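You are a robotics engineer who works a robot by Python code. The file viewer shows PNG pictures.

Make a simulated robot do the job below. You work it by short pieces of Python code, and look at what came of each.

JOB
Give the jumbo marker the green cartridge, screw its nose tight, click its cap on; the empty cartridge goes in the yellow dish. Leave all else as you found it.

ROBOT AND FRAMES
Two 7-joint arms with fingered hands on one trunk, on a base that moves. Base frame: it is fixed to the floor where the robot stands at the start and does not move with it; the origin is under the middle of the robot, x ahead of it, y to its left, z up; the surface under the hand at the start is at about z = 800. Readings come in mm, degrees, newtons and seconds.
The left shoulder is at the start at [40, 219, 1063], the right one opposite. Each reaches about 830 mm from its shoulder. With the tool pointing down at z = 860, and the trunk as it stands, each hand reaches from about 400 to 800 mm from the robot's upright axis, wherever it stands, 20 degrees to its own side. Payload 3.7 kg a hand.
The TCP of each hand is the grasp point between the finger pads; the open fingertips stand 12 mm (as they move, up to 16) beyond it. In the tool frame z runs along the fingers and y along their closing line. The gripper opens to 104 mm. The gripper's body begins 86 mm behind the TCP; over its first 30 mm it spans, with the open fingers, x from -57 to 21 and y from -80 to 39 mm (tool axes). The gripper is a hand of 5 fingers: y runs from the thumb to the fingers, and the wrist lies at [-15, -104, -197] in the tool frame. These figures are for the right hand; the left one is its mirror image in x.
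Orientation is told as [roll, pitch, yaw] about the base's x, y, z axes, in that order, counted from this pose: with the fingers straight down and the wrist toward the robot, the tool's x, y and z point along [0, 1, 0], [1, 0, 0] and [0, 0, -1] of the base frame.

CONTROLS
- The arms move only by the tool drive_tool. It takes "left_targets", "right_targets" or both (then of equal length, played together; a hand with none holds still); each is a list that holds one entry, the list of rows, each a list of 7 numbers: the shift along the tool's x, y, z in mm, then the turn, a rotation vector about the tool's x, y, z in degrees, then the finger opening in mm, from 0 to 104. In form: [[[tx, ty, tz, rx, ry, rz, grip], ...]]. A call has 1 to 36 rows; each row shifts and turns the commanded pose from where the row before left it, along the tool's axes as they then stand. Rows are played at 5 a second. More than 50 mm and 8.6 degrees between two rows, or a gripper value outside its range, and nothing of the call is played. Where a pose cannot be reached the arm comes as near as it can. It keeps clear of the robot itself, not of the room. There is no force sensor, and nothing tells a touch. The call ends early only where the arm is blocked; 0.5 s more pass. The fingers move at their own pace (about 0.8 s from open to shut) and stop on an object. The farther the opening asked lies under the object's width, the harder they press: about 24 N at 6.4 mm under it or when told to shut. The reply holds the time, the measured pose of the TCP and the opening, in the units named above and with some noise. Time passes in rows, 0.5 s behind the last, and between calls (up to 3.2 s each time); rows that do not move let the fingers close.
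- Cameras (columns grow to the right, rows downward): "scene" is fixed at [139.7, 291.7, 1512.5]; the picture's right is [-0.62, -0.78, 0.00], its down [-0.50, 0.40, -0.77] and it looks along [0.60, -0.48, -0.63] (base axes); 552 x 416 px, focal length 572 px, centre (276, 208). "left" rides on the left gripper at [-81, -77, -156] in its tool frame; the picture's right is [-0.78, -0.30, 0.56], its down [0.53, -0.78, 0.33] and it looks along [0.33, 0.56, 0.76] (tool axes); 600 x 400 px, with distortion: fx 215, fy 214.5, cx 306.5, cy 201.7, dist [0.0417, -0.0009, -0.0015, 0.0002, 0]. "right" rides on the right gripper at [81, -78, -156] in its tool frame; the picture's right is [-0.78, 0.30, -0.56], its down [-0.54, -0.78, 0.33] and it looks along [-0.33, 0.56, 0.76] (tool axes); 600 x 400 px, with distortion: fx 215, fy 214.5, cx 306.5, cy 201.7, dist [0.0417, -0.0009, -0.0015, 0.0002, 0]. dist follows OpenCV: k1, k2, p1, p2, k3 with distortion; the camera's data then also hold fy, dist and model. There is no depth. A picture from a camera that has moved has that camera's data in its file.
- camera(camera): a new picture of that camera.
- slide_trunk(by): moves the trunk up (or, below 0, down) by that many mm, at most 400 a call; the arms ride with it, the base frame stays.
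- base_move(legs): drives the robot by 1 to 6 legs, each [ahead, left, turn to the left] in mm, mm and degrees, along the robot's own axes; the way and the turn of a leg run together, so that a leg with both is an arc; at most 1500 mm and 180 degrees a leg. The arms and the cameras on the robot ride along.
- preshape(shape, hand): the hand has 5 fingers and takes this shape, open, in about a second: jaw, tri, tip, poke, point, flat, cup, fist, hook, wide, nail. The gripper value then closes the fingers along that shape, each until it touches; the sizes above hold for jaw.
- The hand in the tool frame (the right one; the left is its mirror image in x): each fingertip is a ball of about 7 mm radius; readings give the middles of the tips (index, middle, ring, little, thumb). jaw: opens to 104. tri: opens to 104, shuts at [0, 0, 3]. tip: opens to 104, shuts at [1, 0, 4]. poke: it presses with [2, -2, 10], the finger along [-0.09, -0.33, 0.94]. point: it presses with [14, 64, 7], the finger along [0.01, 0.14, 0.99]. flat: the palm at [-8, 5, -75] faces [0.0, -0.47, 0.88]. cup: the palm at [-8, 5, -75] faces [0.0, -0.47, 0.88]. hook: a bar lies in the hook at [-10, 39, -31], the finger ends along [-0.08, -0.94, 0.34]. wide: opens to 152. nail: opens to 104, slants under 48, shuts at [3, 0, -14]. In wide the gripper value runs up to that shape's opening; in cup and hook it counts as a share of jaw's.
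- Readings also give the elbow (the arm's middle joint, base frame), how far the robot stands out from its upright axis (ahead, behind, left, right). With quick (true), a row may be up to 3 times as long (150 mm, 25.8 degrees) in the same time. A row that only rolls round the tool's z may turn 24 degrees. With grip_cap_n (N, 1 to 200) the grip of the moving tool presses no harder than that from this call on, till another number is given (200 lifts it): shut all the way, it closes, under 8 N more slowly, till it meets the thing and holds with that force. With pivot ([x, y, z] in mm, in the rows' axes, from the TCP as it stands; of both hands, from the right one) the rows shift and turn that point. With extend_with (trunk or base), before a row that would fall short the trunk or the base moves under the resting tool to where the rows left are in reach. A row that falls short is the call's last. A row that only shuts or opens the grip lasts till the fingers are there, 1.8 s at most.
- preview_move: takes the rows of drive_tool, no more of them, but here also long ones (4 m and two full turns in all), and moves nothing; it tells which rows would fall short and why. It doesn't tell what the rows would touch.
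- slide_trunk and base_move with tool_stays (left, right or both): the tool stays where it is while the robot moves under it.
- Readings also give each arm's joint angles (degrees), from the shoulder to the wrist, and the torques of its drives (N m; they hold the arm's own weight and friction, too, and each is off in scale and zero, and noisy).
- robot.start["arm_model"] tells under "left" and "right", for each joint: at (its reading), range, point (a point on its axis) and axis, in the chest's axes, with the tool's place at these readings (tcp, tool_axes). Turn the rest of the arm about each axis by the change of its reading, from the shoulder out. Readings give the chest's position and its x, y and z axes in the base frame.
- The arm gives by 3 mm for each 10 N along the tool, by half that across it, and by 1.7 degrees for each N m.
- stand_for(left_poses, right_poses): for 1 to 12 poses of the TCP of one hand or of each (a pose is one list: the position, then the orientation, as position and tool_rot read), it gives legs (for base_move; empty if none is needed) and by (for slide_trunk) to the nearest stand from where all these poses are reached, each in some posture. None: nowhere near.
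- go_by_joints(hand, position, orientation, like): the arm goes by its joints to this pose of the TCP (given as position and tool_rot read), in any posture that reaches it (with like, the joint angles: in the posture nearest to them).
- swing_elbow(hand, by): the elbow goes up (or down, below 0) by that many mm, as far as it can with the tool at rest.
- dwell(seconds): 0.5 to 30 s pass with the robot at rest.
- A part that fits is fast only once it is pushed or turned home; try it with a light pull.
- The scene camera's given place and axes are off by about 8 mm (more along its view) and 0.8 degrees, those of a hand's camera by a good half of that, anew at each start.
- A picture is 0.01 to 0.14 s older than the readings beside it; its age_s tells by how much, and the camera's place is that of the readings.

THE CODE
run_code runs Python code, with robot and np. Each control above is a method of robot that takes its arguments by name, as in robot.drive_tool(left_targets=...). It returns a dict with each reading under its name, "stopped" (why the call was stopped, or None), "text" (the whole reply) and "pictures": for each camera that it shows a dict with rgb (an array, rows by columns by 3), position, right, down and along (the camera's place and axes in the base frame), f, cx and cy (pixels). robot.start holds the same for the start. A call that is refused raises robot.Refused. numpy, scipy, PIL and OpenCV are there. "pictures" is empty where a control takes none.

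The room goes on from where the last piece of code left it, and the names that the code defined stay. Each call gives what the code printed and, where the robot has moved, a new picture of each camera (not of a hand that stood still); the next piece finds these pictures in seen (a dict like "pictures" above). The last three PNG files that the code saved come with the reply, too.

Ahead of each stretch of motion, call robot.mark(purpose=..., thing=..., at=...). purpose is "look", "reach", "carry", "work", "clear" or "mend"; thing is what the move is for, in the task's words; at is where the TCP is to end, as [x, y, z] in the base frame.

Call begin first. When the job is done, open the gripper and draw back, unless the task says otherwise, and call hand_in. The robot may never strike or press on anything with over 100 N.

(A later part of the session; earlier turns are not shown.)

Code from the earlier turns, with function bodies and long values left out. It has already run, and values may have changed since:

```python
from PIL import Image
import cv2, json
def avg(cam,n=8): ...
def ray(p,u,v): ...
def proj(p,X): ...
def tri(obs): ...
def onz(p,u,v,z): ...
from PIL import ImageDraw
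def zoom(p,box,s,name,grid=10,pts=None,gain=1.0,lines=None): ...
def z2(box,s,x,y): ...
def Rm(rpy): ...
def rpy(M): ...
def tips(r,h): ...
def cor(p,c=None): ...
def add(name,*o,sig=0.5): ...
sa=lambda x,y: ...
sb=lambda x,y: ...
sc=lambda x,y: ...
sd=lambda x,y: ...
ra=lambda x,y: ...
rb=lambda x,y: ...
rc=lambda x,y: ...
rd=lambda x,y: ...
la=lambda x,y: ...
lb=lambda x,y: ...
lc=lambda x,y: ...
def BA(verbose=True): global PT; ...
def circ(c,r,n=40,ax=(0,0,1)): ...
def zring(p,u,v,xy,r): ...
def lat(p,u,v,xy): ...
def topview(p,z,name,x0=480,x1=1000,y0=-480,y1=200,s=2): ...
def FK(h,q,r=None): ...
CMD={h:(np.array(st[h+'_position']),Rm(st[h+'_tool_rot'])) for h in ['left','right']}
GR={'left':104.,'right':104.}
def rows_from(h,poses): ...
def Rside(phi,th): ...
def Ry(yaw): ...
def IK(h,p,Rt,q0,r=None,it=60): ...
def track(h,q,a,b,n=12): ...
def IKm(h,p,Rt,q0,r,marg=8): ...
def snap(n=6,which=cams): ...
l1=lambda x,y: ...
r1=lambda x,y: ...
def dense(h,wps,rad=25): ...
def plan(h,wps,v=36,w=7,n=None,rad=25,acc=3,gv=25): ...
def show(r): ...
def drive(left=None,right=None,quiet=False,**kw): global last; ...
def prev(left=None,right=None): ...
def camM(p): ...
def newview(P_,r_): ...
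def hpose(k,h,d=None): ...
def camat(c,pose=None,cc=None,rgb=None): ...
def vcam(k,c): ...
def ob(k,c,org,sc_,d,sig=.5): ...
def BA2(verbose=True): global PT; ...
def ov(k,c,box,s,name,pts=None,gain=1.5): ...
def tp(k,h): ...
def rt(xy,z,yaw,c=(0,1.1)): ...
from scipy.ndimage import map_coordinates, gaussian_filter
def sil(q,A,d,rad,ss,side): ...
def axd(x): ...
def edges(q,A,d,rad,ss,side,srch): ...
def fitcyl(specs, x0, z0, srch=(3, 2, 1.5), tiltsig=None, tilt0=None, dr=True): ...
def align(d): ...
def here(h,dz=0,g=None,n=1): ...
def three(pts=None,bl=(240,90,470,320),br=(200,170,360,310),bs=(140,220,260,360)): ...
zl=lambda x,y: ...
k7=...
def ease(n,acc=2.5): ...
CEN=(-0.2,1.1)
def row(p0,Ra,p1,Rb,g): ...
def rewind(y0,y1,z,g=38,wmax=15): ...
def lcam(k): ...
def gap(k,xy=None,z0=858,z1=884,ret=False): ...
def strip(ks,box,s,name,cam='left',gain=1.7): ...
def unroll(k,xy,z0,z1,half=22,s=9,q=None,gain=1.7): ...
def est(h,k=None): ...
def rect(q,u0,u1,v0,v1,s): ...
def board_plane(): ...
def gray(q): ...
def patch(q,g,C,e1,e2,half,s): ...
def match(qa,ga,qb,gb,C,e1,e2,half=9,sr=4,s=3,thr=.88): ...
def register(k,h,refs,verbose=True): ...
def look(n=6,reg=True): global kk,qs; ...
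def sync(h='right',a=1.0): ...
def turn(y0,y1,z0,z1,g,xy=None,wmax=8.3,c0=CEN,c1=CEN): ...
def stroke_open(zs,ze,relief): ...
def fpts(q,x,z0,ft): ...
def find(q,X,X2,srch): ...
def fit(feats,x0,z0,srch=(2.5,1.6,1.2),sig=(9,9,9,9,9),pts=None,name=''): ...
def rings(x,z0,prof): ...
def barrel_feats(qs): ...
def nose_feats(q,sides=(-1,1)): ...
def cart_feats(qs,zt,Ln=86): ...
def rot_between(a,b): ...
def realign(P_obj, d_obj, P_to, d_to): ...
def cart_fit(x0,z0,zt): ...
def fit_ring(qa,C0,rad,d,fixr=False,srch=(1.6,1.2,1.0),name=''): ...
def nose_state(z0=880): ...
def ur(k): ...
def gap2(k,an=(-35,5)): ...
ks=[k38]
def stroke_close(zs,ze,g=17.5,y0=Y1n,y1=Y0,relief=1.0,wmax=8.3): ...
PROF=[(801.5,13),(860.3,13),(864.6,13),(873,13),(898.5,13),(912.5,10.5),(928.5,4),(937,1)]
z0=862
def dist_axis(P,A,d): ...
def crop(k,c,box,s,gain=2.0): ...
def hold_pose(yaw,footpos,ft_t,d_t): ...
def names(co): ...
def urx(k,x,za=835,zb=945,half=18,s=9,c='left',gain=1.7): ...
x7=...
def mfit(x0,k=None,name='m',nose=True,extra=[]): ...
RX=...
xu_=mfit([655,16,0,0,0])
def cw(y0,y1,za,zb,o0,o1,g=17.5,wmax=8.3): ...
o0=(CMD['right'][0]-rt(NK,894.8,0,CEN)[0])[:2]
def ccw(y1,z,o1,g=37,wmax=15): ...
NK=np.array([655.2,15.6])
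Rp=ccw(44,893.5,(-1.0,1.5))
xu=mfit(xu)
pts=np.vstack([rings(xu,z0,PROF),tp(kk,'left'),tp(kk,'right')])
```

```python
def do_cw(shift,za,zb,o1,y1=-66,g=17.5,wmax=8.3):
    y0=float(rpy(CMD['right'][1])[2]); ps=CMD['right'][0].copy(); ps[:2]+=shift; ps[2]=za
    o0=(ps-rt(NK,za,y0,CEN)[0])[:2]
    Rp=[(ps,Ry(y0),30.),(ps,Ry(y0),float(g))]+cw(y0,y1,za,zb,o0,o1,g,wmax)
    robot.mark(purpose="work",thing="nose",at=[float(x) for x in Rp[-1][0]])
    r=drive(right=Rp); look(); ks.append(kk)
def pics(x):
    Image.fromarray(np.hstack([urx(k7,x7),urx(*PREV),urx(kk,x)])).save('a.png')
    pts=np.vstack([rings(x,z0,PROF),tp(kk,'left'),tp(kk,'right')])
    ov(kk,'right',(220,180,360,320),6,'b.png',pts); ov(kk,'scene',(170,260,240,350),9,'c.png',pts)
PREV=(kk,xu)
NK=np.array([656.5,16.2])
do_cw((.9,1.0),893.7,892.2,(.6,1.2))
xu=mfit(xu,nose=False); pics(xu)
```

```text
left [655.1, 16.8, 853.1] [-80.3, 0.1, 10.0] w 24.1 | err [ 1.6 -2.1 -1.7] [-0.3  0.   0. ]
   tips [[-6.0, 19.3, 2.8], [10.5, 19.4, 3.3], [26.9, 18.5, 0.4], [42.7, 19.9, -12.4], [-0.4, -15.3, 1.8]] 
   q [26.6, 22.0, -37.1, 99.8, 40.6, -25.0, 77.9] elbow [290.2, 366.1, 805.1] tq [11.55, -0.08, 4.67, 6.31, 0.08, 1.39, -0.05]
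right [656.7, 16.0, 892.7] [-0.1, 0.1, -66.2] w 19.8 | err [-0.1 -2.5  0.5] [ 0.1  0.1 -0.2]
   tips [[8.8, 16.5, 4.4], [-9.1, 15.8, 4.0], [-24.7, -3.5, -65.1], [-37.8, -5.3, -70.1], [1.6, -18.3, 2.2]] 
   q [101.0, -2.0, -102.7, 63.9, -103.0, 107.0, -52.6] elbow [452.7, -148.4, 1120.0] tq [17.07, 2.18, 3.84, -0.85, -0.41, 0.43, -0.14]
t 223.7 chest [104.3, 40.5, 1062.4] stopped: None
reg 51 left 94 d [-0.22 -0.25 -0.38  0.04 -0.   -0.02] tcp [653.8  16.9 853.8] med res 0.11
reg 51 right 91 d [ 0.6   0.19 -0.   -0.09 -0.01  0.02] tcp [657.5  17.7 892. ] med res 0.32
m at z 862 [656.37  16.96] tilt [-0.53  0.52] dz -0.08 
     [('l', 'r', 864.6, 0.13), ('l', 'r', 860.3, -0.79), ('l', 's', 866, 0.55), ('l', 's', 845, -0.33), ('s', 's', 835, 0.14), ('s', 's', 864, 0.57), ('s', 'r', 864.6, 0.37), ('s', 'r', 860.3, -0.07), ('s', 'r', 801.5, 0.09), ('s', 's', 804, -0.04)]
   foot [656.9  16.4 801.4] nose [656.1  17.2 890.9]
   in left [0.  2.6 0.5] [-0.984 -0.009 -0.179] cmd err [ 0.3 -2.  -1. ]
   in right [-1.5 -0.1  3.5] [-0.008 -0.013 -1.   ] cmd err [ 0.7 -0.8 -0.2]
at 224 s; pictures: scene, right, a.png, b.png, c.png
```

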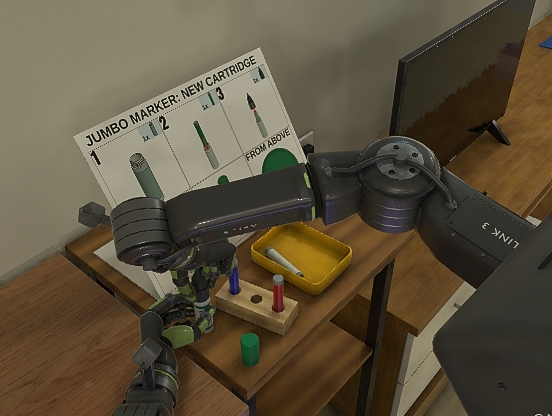

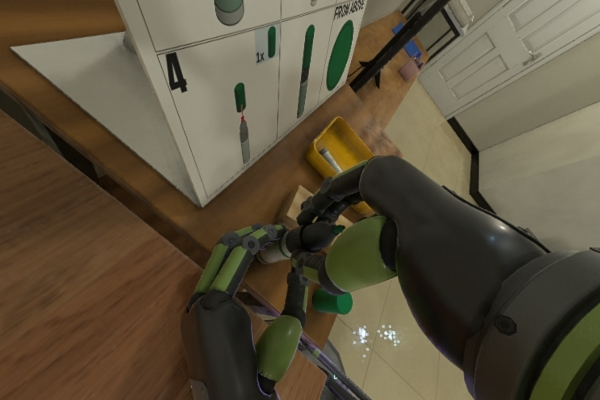

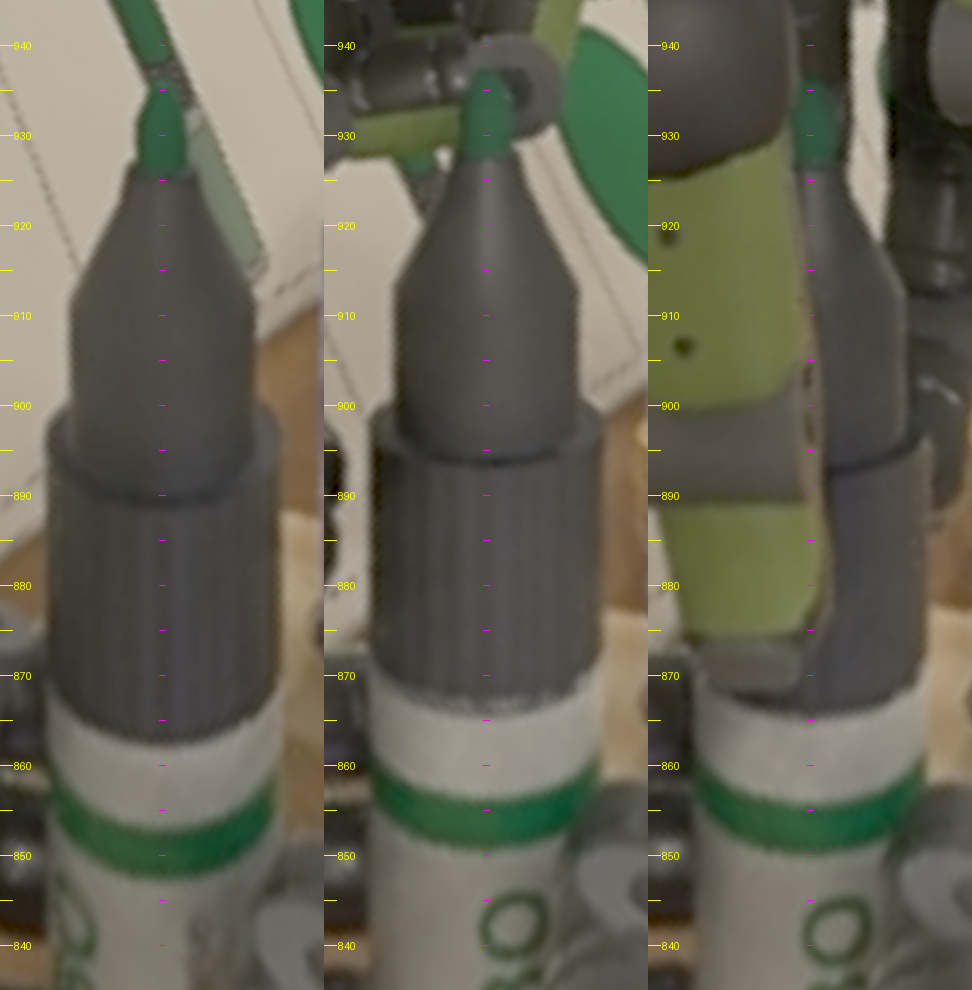

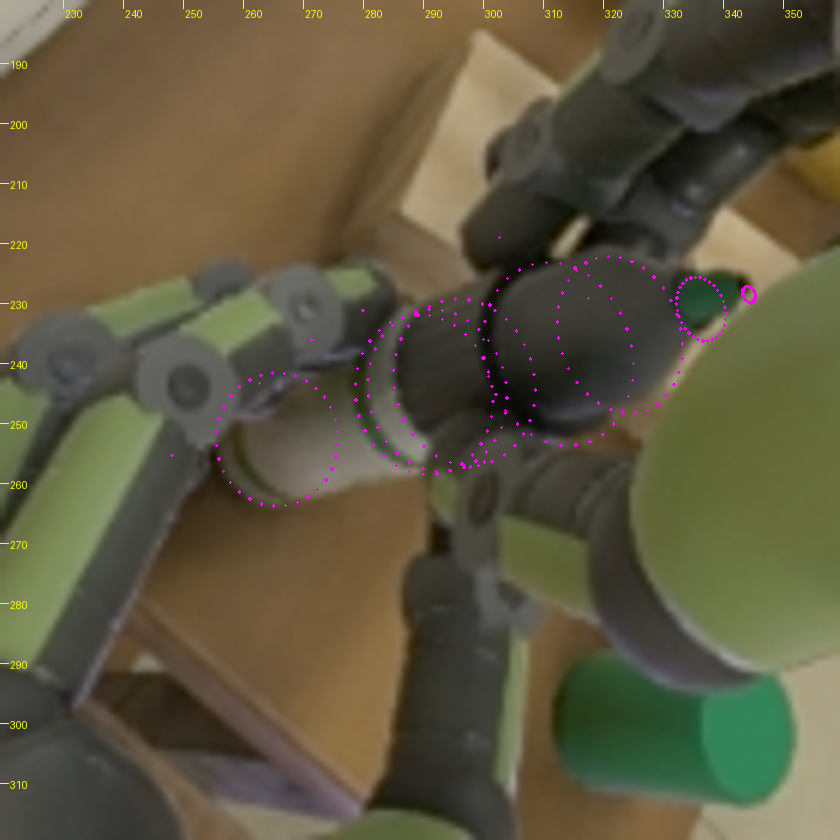

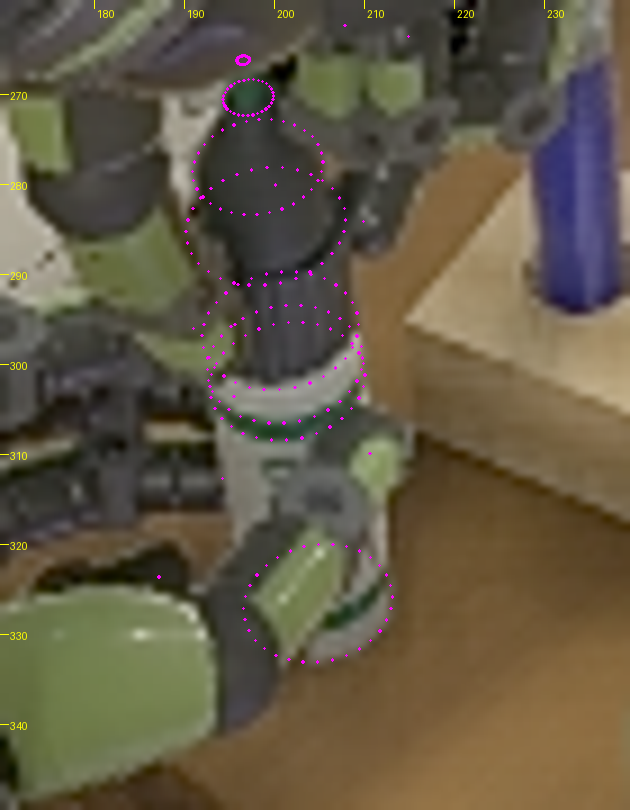

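```python
Rp=ccw(44,893.6,(-1.2,2.3))
robot.mark(purpose="work",thing="nose",at=[float(x) for x in Rp[-1][0]])
r=drive(right=Rp,quiet=True); look()
xu=mfit(xu); pics(xu)
def prof_(k,x,rad,za,zb,ch,an=(-25,25),c='left'):
    q=vcam(k,c); d=axd(x); A=np.array([x[0],x[1],862.])+d*x[4]; w=q['position']-A; w-=d*(w@d); w/=np.linalg.norm(w); t=np.cross(d,w)
    zs=np.arange(za,zb,.05); img=q['rgb'].astype(float)@np.array(ch,float); pr=0; As=np.radians(np.linspace(*an,11))
    for a in As:
        uv=proj(q,A+rad*(w*np.cos(a)+t*np.sin(a))+np.outer(zs-862,d)); pr=pr+map_coordinates(img,[uv[:,1],uv[:,0]],order=3)/len(As)
    return zs,pr
def lens(k,x):
    zs,p=prof_(k,x,13,862,868,(1,0,0)); s_top=zs[np.argmax(np.gradient(gaussian_filter(p,8)))]
    zs,p=prof_(k,x,13,856,862.5,(1,0,0)); s_bot=zs[np.argmin(np.gradient(gaussian_filter(p,8)))]
    zs,p=prof_(k,x,3.0,922,932,(-1,1,0),an=(-40,40)); cone=zs[np.argmax(np.gradient(gaussian_filter(p,10)))]
    zs,p=prof_(k,x,12.4,892,902,(1,1,1)); sh=zs[np.argmin(gaussian_filter(p,6))]
    zs,p=prof_(k,x,12.6,868,880,(1,1,1)); lo=zs[np.argmin(np.gradient(gaussian_filter(p,8)))]
    m=(s_top+s_bot)/2
    print(k,'stripe mid',round(m,2),'cone',round(cone-m,2),'shoulder',round(sh-m,2),'lower edge',round(lo-m,2))
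lens(k7,x7); lens(48,xu_); lens(*PREV); lens(kk,xu)
```

```text
reg 52 left 79 d [-0.14 -0.06 -0.79 -0.01 -0.02 -0.02] tcp [654.   16.2 853.9] med res 0.13
reg 52 right 47 d [-0.29 -0.59 -0.01 -0.12 -0.03 -0.01] tcp [654.9  15.7 893.4] med res 0.37
m at z 862 [656.65  16.12] tilt [0.12 0.74] dz -0.2 
     [('l', 'r', 864.6, 0.14), ('l', 'r', 860.3, -0.8), ('l', 's', 866, 0.38), ('l', 's', 845, -0.43), ('s', 's', 835, 0.09), ('s', 's', 864, 0.27), ('s', 'r', 864.6, 0.39), ('s', 'r', 860.3, -0.13), ('s', 'r', 801.5, 0.16), ('s', 's', 804, 0.1), ('l', 's', 903, 0.12), ('l', 's', 903, -0.01)]
   foot [656.5  15.3 801.3] nose [656.7  16.5 890.8]
   in left [0.  2.6 0.7] [-0.983  0.003 -0.182] cmd err [ 0.5 -2.7 -0.8]
   in right [-0.7  1.9  3.5] [ 0.004  0.009 -1.   ] cmd err [ 0.5 -2.2 -0.2]
7 stripe mid 862.1 cone 64.6 shoulder 35.05 lower edge 10.4
48 stripe mid 862.07 cone 66.52 shoulder 37.12 lower edge 10.57
50 stripe mid 862.05 cone 66.15 shoulder 36.7 lower edge 10.6
52 stripe mid 862.05 cone 65.55 shoulder 36.15 lower edge 10.85
at 227 s; pictures: scene, right, a.png, b.png, c.png
```

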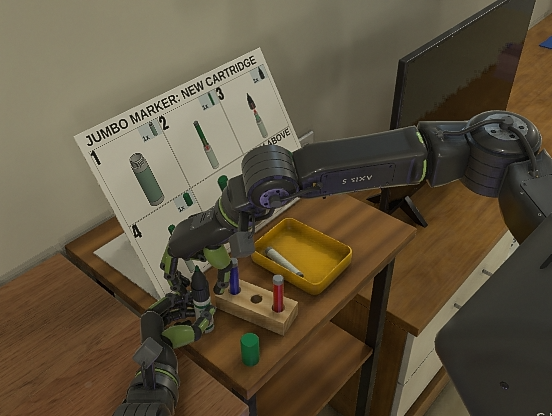

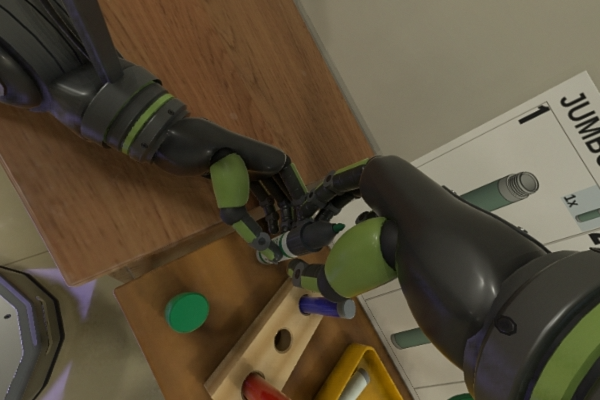

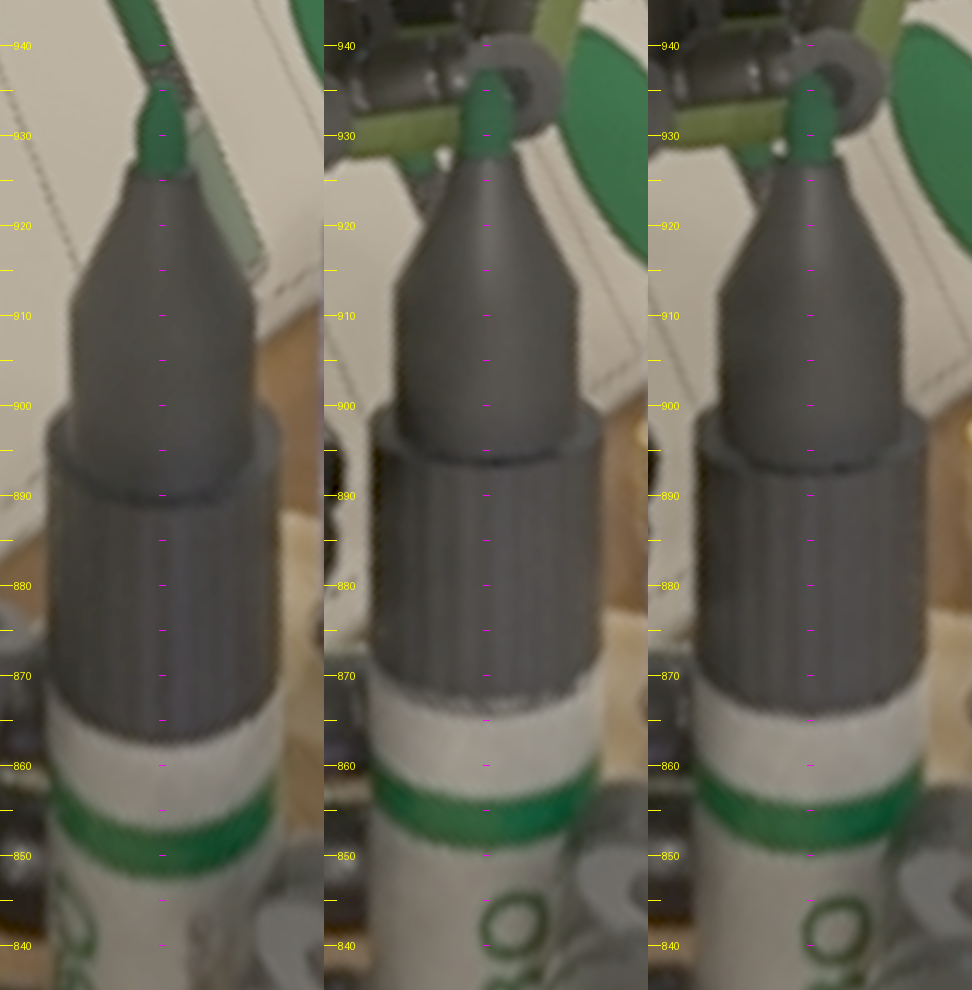

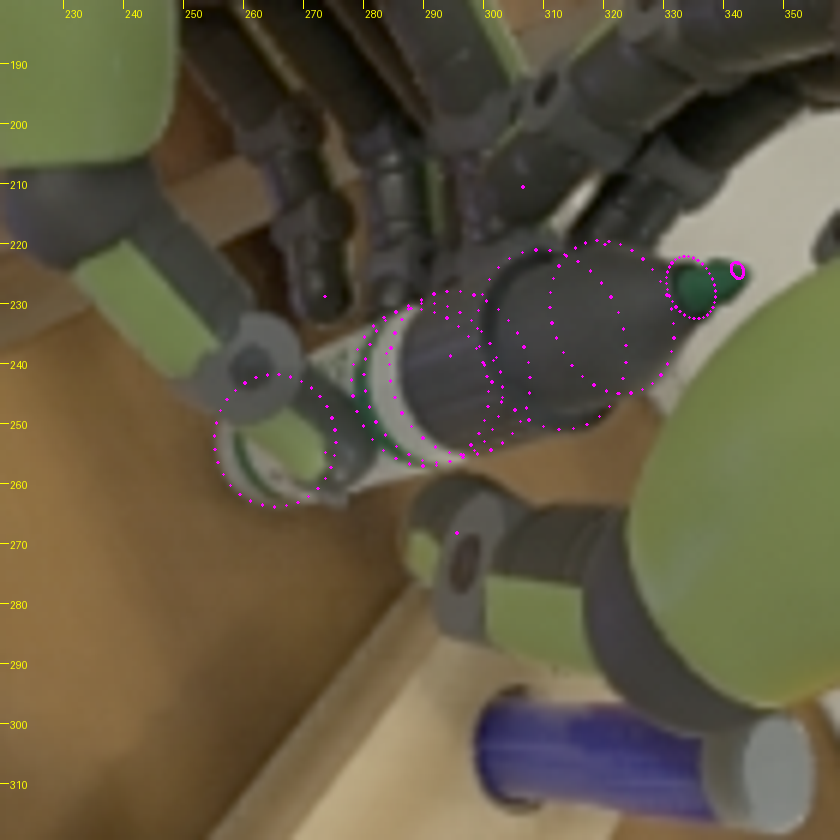

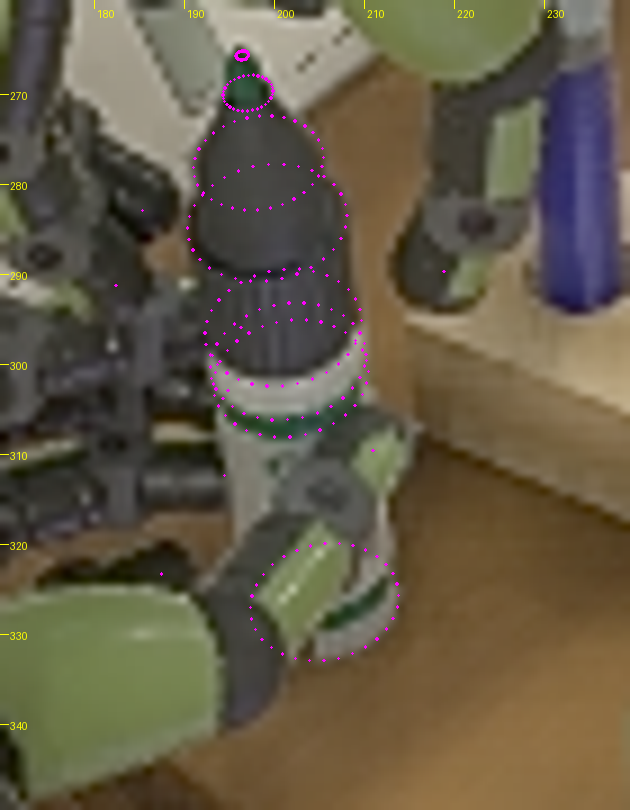

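```python
PREV=(kk,xu)
do_cw((.2,.3),893.6,892.2,(.2,.7))
xu=mfit(xu,nose=False); pics(xu); lens(kk,xu)
```

```text
left [653.3, 16.4, 853.6] [-80.3, 0.0, 10.0] w 23.3 | err [-0.2 -2.5 -1.2] [-0.3 -0.1 -0. ]
   tips [[-6.8, 17.9, 3.1], [10.6, 21.0, 2.8], [28.7, 18.8, 0.1], [42.7, 19.9, -12.4], [0.6, -15.3, 2.5]] 
   q [26.8, 21.8, -36.9, 100.0, 40.3, -25.5, 78.1] elbow [290.9, 368.9, 803.3] tq [12.13, 1.13, 4.7, 4.57, -0.05, 1.27, -0.1]
right [656.8, 16.8, 893.8] [-0.2, 0.1, -66.2] w 21.4 | err [ 0.4 -1.2  1.6] [ 0.   0.2 -0.2]
   tips [[8.1, 15.6, 3.2], [-9.4, 17.1, 2.9], [-25.0, -4.3, -66.0], [-37.4, -5.8, -70.8], [-0.1, -17.7, 1.7]] 
   q [101.1, -1.9, -102.2, 63.8, -103.2, 107.4, -52.9] elbow [452.6, -148.1, 1116.0] tq [15.3, 2.41, 2.69, -0.54, -0.34, 0.74, -0.22]
t 231.8 chest [103.0, 40.2, 1061.9] stopped: None
reg 53 left 95 d [ 0.11 -0.22 -0.63 -0.02  0.02  0.  ] tcp [653.2  16.3 854.4] med res 0.1
reg 53 right 84 d [ 0.28  0.15 -0.42 -0.07 -0.01  0.01] tcp [657.   17.4 893.6] med res 0.29
m at z 862 [655.01  15.29] tilt [-1.93 -1.51] dz -0.25 
     [('l', 'r', 864.6, 0.18), ('l', 'r', 860.3, -0.8), ('l', 's', 866, 0.03), ('l', 's', 845, -0.31), ('s', 's', 835, 0.11), ('s', 's', 864, 0.34), ('s', 'r', 864.6, 0.23), ('s', 'r', 860.3, -0.13), ('s', 'r', 801.5, 0.12), ('s', 's', 804, 0.0)]
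   foot [657.1  16.9 801.3] nose [654.   14.5 890.7]
   in left [0.  1.9 1.2] [-0.988 -0.038 -0.149] cmd err [-0.3 -2.6 -0.4]
   in right [-3.8  1.4  3.5] [-0.044  0.009 -0.999] cmd err [ 0.6 -0.6  1.4]
53 stripe mid 862.1 cone 65.05 shoulder 35.35 lower edge 10.85
at 232 s; pictures: scene, right, a.png, b.png, c.png
```

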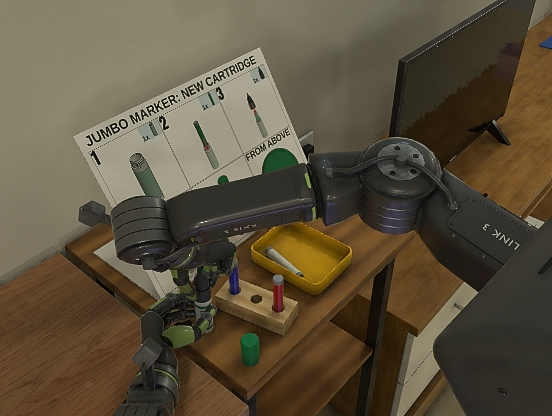

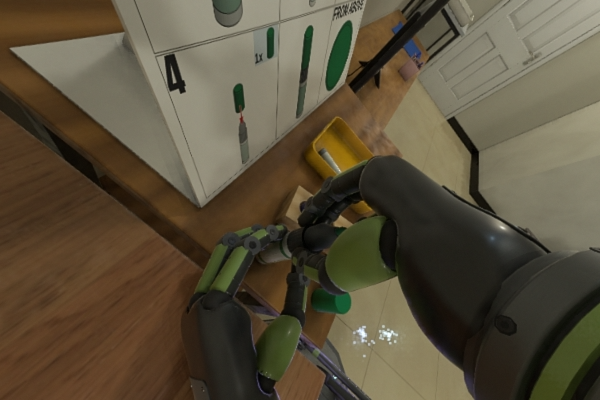

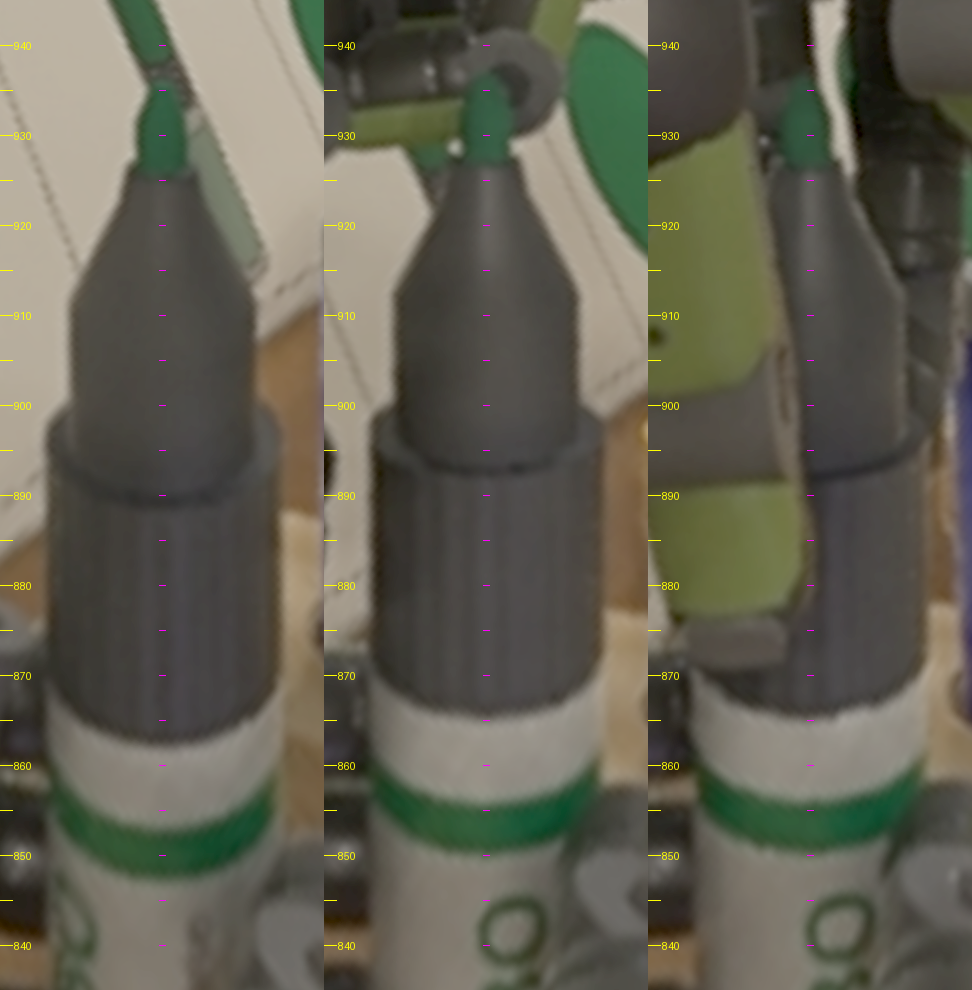

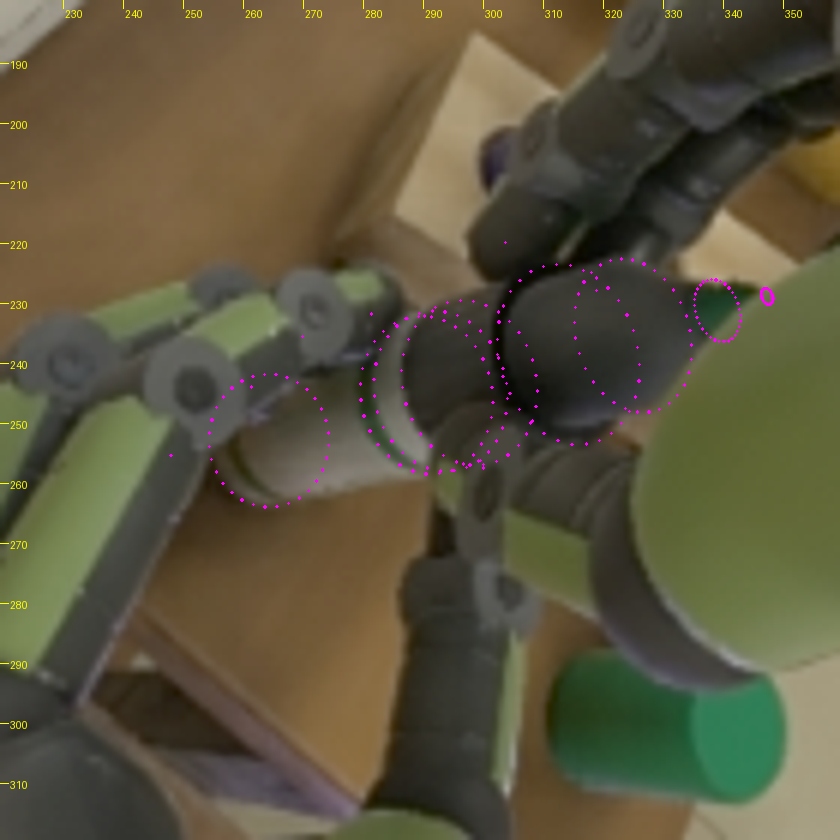

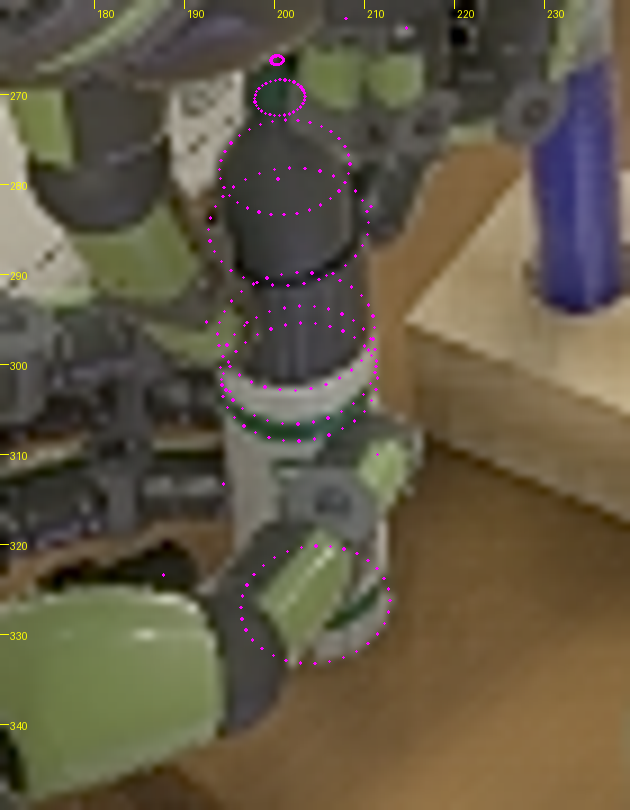

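```python
Rp=ccw(44,893.3,(-1.0,2.4))
robot.mark(purpose="work",thing="nose",at=[float(x) for x in Rp[-1][0]])
r=drive(right=Rp,quiet=True); look()
xu=mfit(xu); pics(xu); lens(kk,xu); print(r['right_joint torques'],r['left_joint torques'],r['left_fingertips'])
```

```text
reg 54 left 78 d [ 0.28  0.53 -0.88 -0.03  0.04 -0.  ] tcp [653.9  16.2 854. ] med res 0.11
reg 54 right 49 d [-0.79  0.26 -0.4  -0.03 -0.02  0.04] tcp [654.7  15.8 893.7] med res 0.36
m at z 862 [655.73  15.9 ] tilt [-1.43  0.85] dz 0.04 
     [('l', 'r', 864.6, 0.15), ('l', 'r', 860.3, -0.79), ('l', 's', 866, -0.12), ('l', 's', 845, -0.35), ('s', 's', 835, 0.09), ('s', 's', 864, 0.4), ('s', 'r', 864.6, 0.36), ('s', 'r', 860.3, -0.13), ('s', 'r', 801.5, 0.24), ('s', 's', 804, 0.04), ('l', 's', 903, 0.16), ('l', 's', 903, -0.04)]
   foot [657.2  15.  801.6] nose [655.   16.3 891. ]
   in left [0.  1.9 0.8] [-0.982 -0.023 -0.189] cmd err [ 0.4 -2.7 -0.7]
   in right [0.2 0.6 3.5] [ 0.024 -0.012 -1.   ] cmd err [ 0.2 -2.2  0.4]
54 stripe mid 862.07 cone 64.87 shoulder 35.47 lower edge 10.82
[15.99, 0.56, 6.79, -0.49, -0.23, -0.8, -0.13] [11.41, -0.33, 3.61, 5.58, 0.12, 1.12, -0.12] [[-6.8, 17.9, 3.1], [11.0, 20.1, 4.2], [27.5, 19.5, 0.2], [42.7, 19.9, -12.4], [0.1, -14.8, 2.9]]
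at 235 s; pictures: scene, right, a.png, b.png, c.png
```

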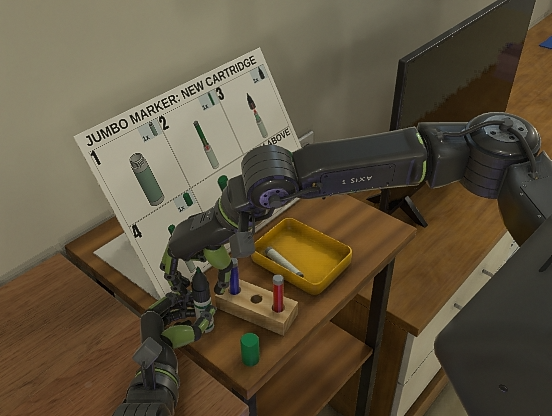

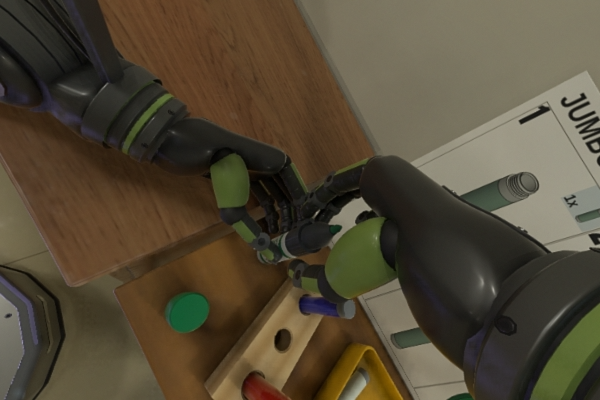

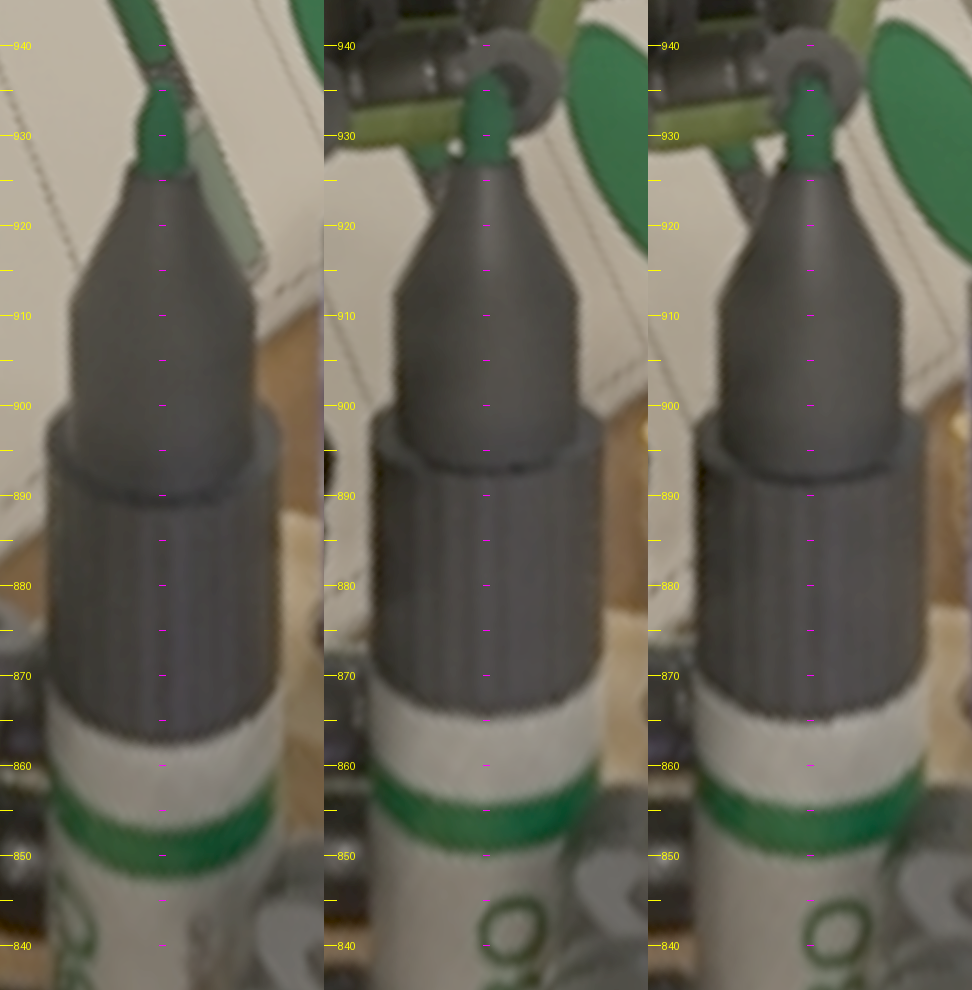

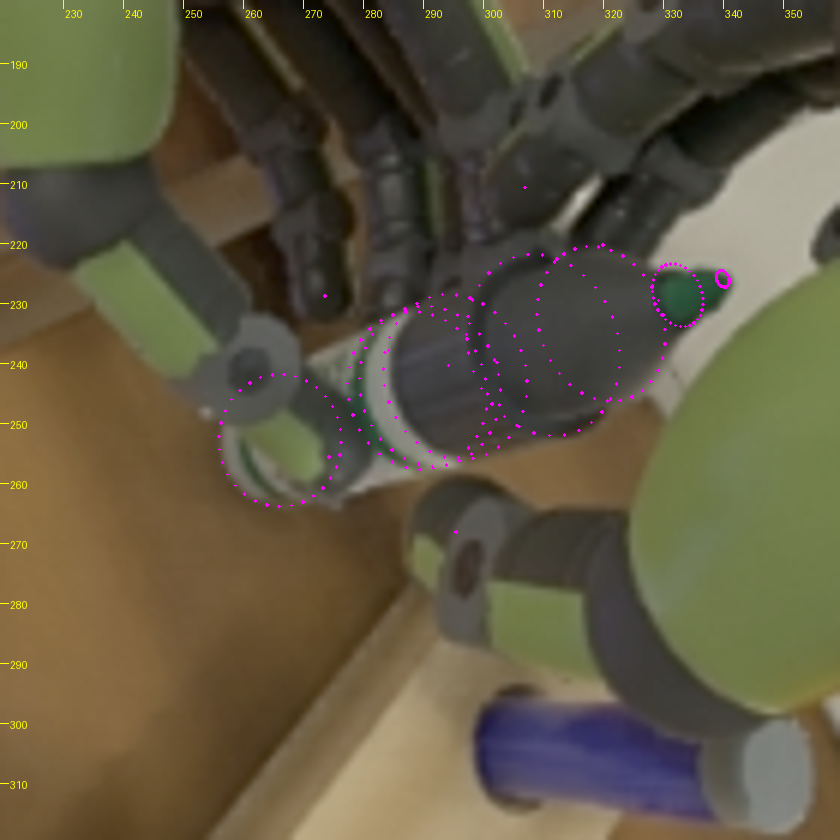

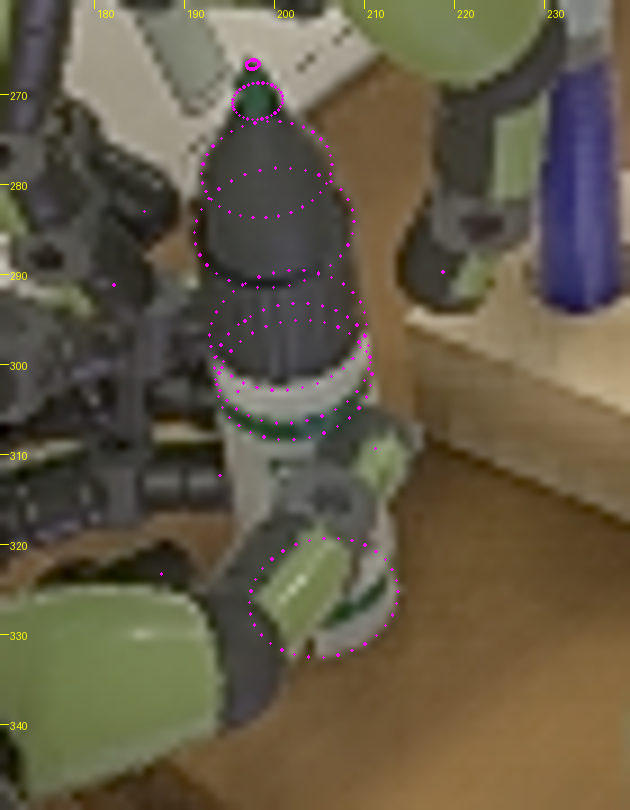

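```python
PREV=(kk,xu); NK=np.array([655.9,16.2])
do_cw((-.2,0.),893.2,892.3,(0,1.7),y1=-14)
xu=mfit(xu,nose=False); pics(xu); lens(kk,xu)
```

```text
left [654.2, 15.1, 854.4] [-80.2, 0.1, 10.0] w 22.7 | err [ 0.7 -3.8 -0.4] [-0.2  0.1  0. ]
   tips [[-6.8, 17.9, 3.1], [11.0, 20.1, 4.2], [26.7, 18.2, -0.1], [42.7, 19.9, -12.4], [-1.4, -15.7, 2.1]] 
   q [26.7, 21.8, -36.9, 99.9, 40.4, -25.4, 78.1] elbow [290.9, 368.9, 803.3] tq [12.15, 0.13, 4.89, 6.17, 0.1, 1.49, -0.05]
right [653.2, 17.9, 893.0] [0.2, 0.1, -14.0] w 22.1 | err [-1.7 -0.5  0.7] [ 0.2  0.  -0. ]
   tips [[9.5, 18.0, 3.0], [-9.3, 17.9, 3.0], [-25.0, -3.7, -64.8], [-37.1, -5.3, -69.9], [0.3, -14.9, 1.9]] 
   q [103.7, 15.7, -102.2, 91.5, -114.5, 81.5, -86.7] elbow [443.6, -247.1, 1130.8] tq [16.66, 1.41, 5.08, -1.64, -0.59, 0.09, -0.18]
t 238.2 chest [104.7, 39.0, 1061.9] stopped: None
reg 55 left 111 d [ 0.3   0.34 -0.99 -0.02  0.01  0.  ] tcp [653.9  16.1 853.6] med res 0.12
reg 55 right 223 d [ 0.02 -0.71 -0.29 -0.1   0.01 -0.  ] tcp [653.8  18.  893.3] med res 0.21
m at z 862 [655.41  15.77] tilt [-0.58  1.24] dz 0.37 
     [('l', 'r', 864.6, 0.12), ('l', 'r', 860.3, -0.8), ('l', 's', 866, 0.35), ('l', 's', 845, -0.28), ('s', 's', 835, 0.11), ('s', 's', 864, -0.0), ('s', 'r', 864.6, 0.39), ('s', 'r', 860.3, -0.09), ('s', 'r', 801.5, 0.11), ('s', 's', 804, 0.0)]
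   foot [656.   14.5 801.9] nose [655.1  16.4 891.4]
   in left [0.  1.5 0.8] [-0.981 -0.007 -0.193] cmd err [ 0.4 -2.9 -1.2]
   in right [-1.3  1.7  3.5] [ 0.02  -0.016 -1.   ] cmd err [-1.1 -0.3  1. ]
55 stripe mid 862.02 cone 64.37 shoulder 35.12 lower edge 10.72
at 238 s; pictures: scene, right, a.png, b.png, c.png
```

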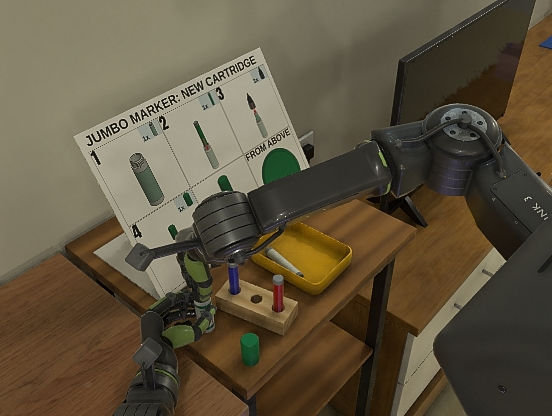

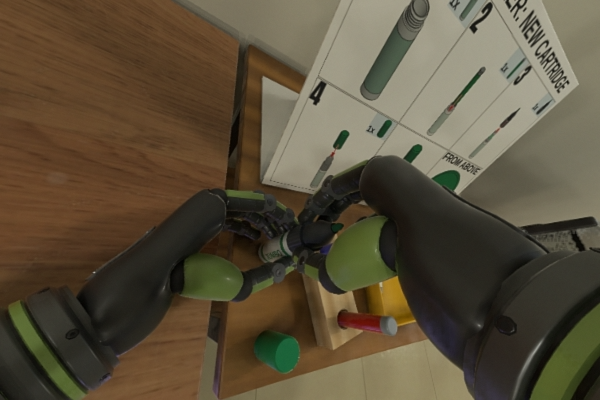

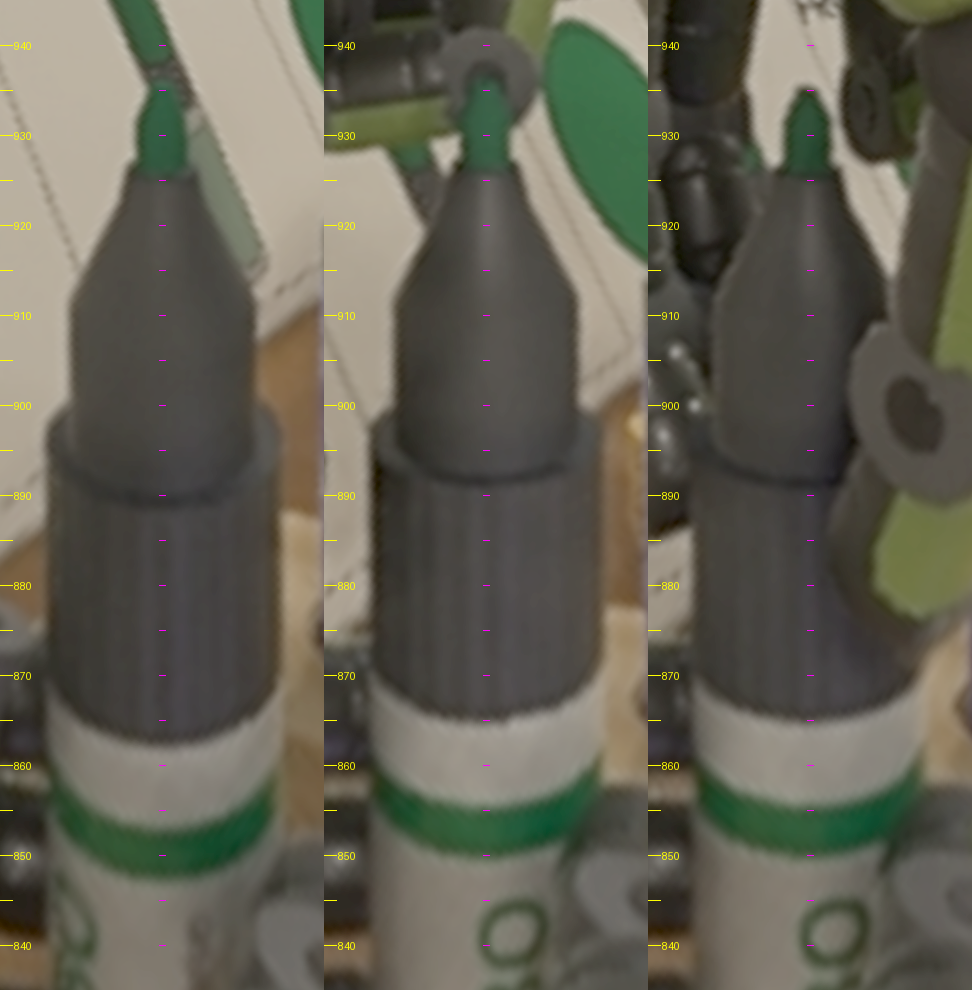

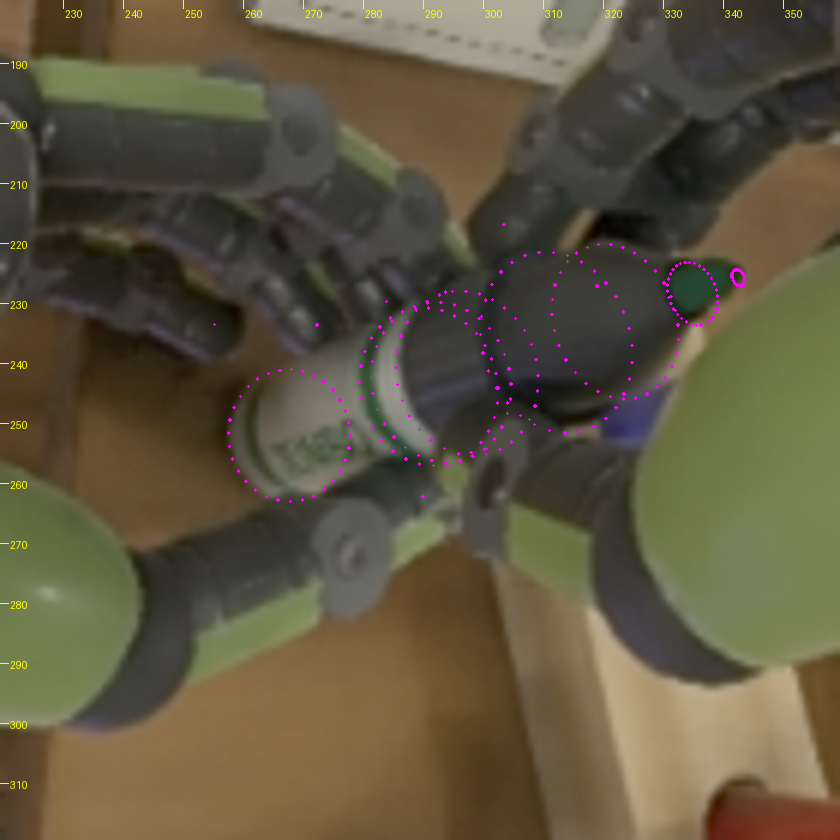

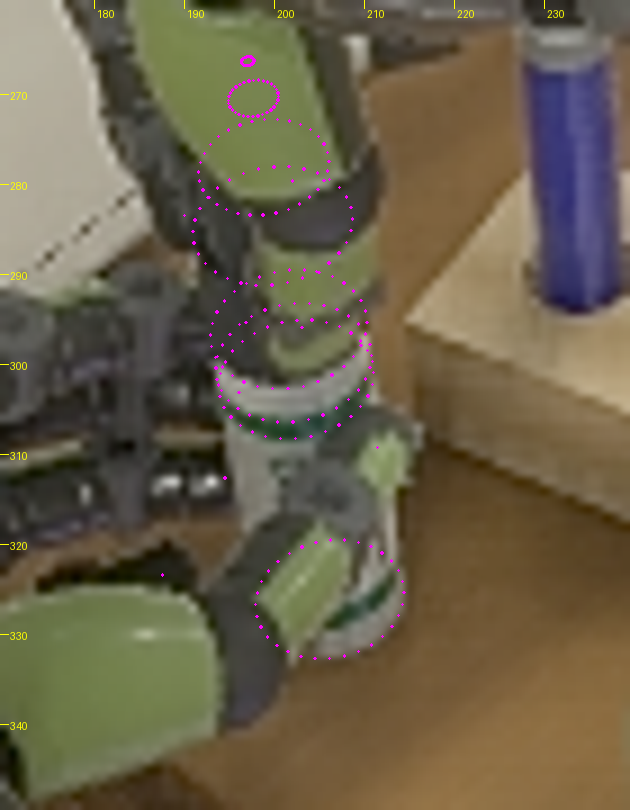

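```python
def more(y1,zb,o1,wmax=6):
    y0=float(rpy(CMD['right'][1])[2]); za=CMD['right'][0][2]; o0=(CMD['right'][0]-rt(NK,za,y0,CEN)[0])[:2]
    Rp=cw(y0,y1,za,zb,o0,o1,GR['right'],wmax)
    robot.mark(purpose="work",thing="nose",at=[float(x) for x in Rp[-1][0]])
    r=drive(right=Rp); look(); ks.append(kk)
def band(k,x,za,zb,rad,an=(-75,75),c='left',s=8):
    q=vcam(k,c); d=axd(x); A=np.array([x[0],x[1],862.])+d*x[4]; w=np.array([-0.74,0.67,0]); w-=d*(w@d); w/=np.linalg.norm(w); t=np.cross(d,w)
    AA,ZZ=np.meshgrid(np.radians(np.arange(an[0],an[1],.2)),np.arange(zb,za,-1/s))
    uv=proj(q,A+rad*(np.outer(np.cos(AA.ravel()),w)+np.outer(np.sin(AA.ravel()),t))+np.outer(ZZ.ravel()-862,d)).astype(np.float32).reshape(*AA.shape,2)
    return cv2.remap(q['rgb'],uv[...,0],uv[...,1],cv2.INTER_CUBIC)
XS={54:PREV[1],55:xu}
def bands(kl):
    ims=[]
    for k in kl:
        n_=band(k,XS[k],877,893,12.5).astype(float); n_=np.clip((n_-np.percentile(n_,5))*5+20,0,255)
        b_=255*(band(k,XS[k],835,858,13)/255.)**(1/1.5); ims+=[n_,b_,np.full((6,n_.shape[1],3),255)]
    im=Image.fromarray(np.vstack(ims).astype(np.uint8)); dr=ImageDraw.Draw(im)
    for a in range(-70,75,10): dr.line([(a+75)*5,0,(a+75)*5,im.height],fill=(255,0,255)) if a%30==0 else None
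    im.save('d.png')
PREV=(kk,xu)
more(-38,892.1,(.6,1.0))
xu=mfit(xu,nose=False); XS[kk]=xu; pics(xu); lens(kk,xu); bands([54,55,kk])
```

```text
left [653.9, 14.8, 854.8] [-80.1, 0.2, 9.8] w 23.0 | err [ 0.4 -4.1  0. ] [-0.1  0.2 -0.2]
   tips [[-7.4, 18.6, 2.9], [11.0, 20.1, 4.2], [26.9, 18.8, -0.1], [42.7, 19.9, -12.4], [-1.4, -15.7, 2.1]] 
   q [26.8, 21.9, -37.0, 100.1, 40.4, -25.7, 78.2] elbow [292.5, 366.1, 803.2] tq [12.33, 0.39, 5.12, 5.94, 0.09, 1.66, -0.01]
right [655.2, 16.6, 893.4] [-0.1, 0.2, -37.9] w 21.7 | err [-0.6 -1.4  1.3] [0.  0.2 0.1]
   tips [[9.5, 18.0, 3.0], [-9.3, 17.9, 3.0], [-25.0, -3.7, -64.8], [-37.1, -5.3, -69.9], [-1.3, -15.4, 2.1]] 
   q [103.1, 7.6, -102.3, 81.5, -110.0, 94.8, -69.2] elbow [454.8, -203.4, 1132.7] tq [16.21, 2.23, 4.15, -1.65, -0.65, 0.62, -0.09]
t 239.9 chest [103.9, 39.8, 1061.3] stopped: None
reg 56 left 123 d [ 0.33  0.25 -0.54  0.01  0.01  0.02] tcp [653.2  16.1 854.3] med res 0.11
reg 56 right 103 d [-0.35  0.68 -0.31 -0.02 -0.06  0.01] tcp [655.1  18.  893.3] med res 0.21
m at z 862 [655.3   15.29] tilt [-0.12 -0.2 ] dz 0.69 
     [('l', 'r', 864.6, 0.13), ('l', 'r', 860.3, -0.8), ('l', 's', 866, 0.31), ('l', 's', 845, -0.36), ('s', 's', 835, 0.19), ('s', 's', 864, 0.4), ('s', 'r', 864.6, 0.38), ('s', 'r', 860.3, -0.09), ('s', 'r', 801.5, 0.12), ('s', 's', 804, -0.0)]
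   foot [655.4  15.5 802.2] nose [655.2  15.2 891.7]
   in left [0.  2.  1.2] [-0.986 -0.007 -0.169] cmd err [-0.4 -2.8 -0.5]
   in right [-2.2  1.9  3.5] [-0.005 -0.003 -1.   ] cmd err [-0.6  0.   1.2]
56 stripe mid 862.05 cone 62.35 shoulder 32.7 lower edge 10.65
at 240 s; pictures: scene, right, b.png, c.png, d.png
```

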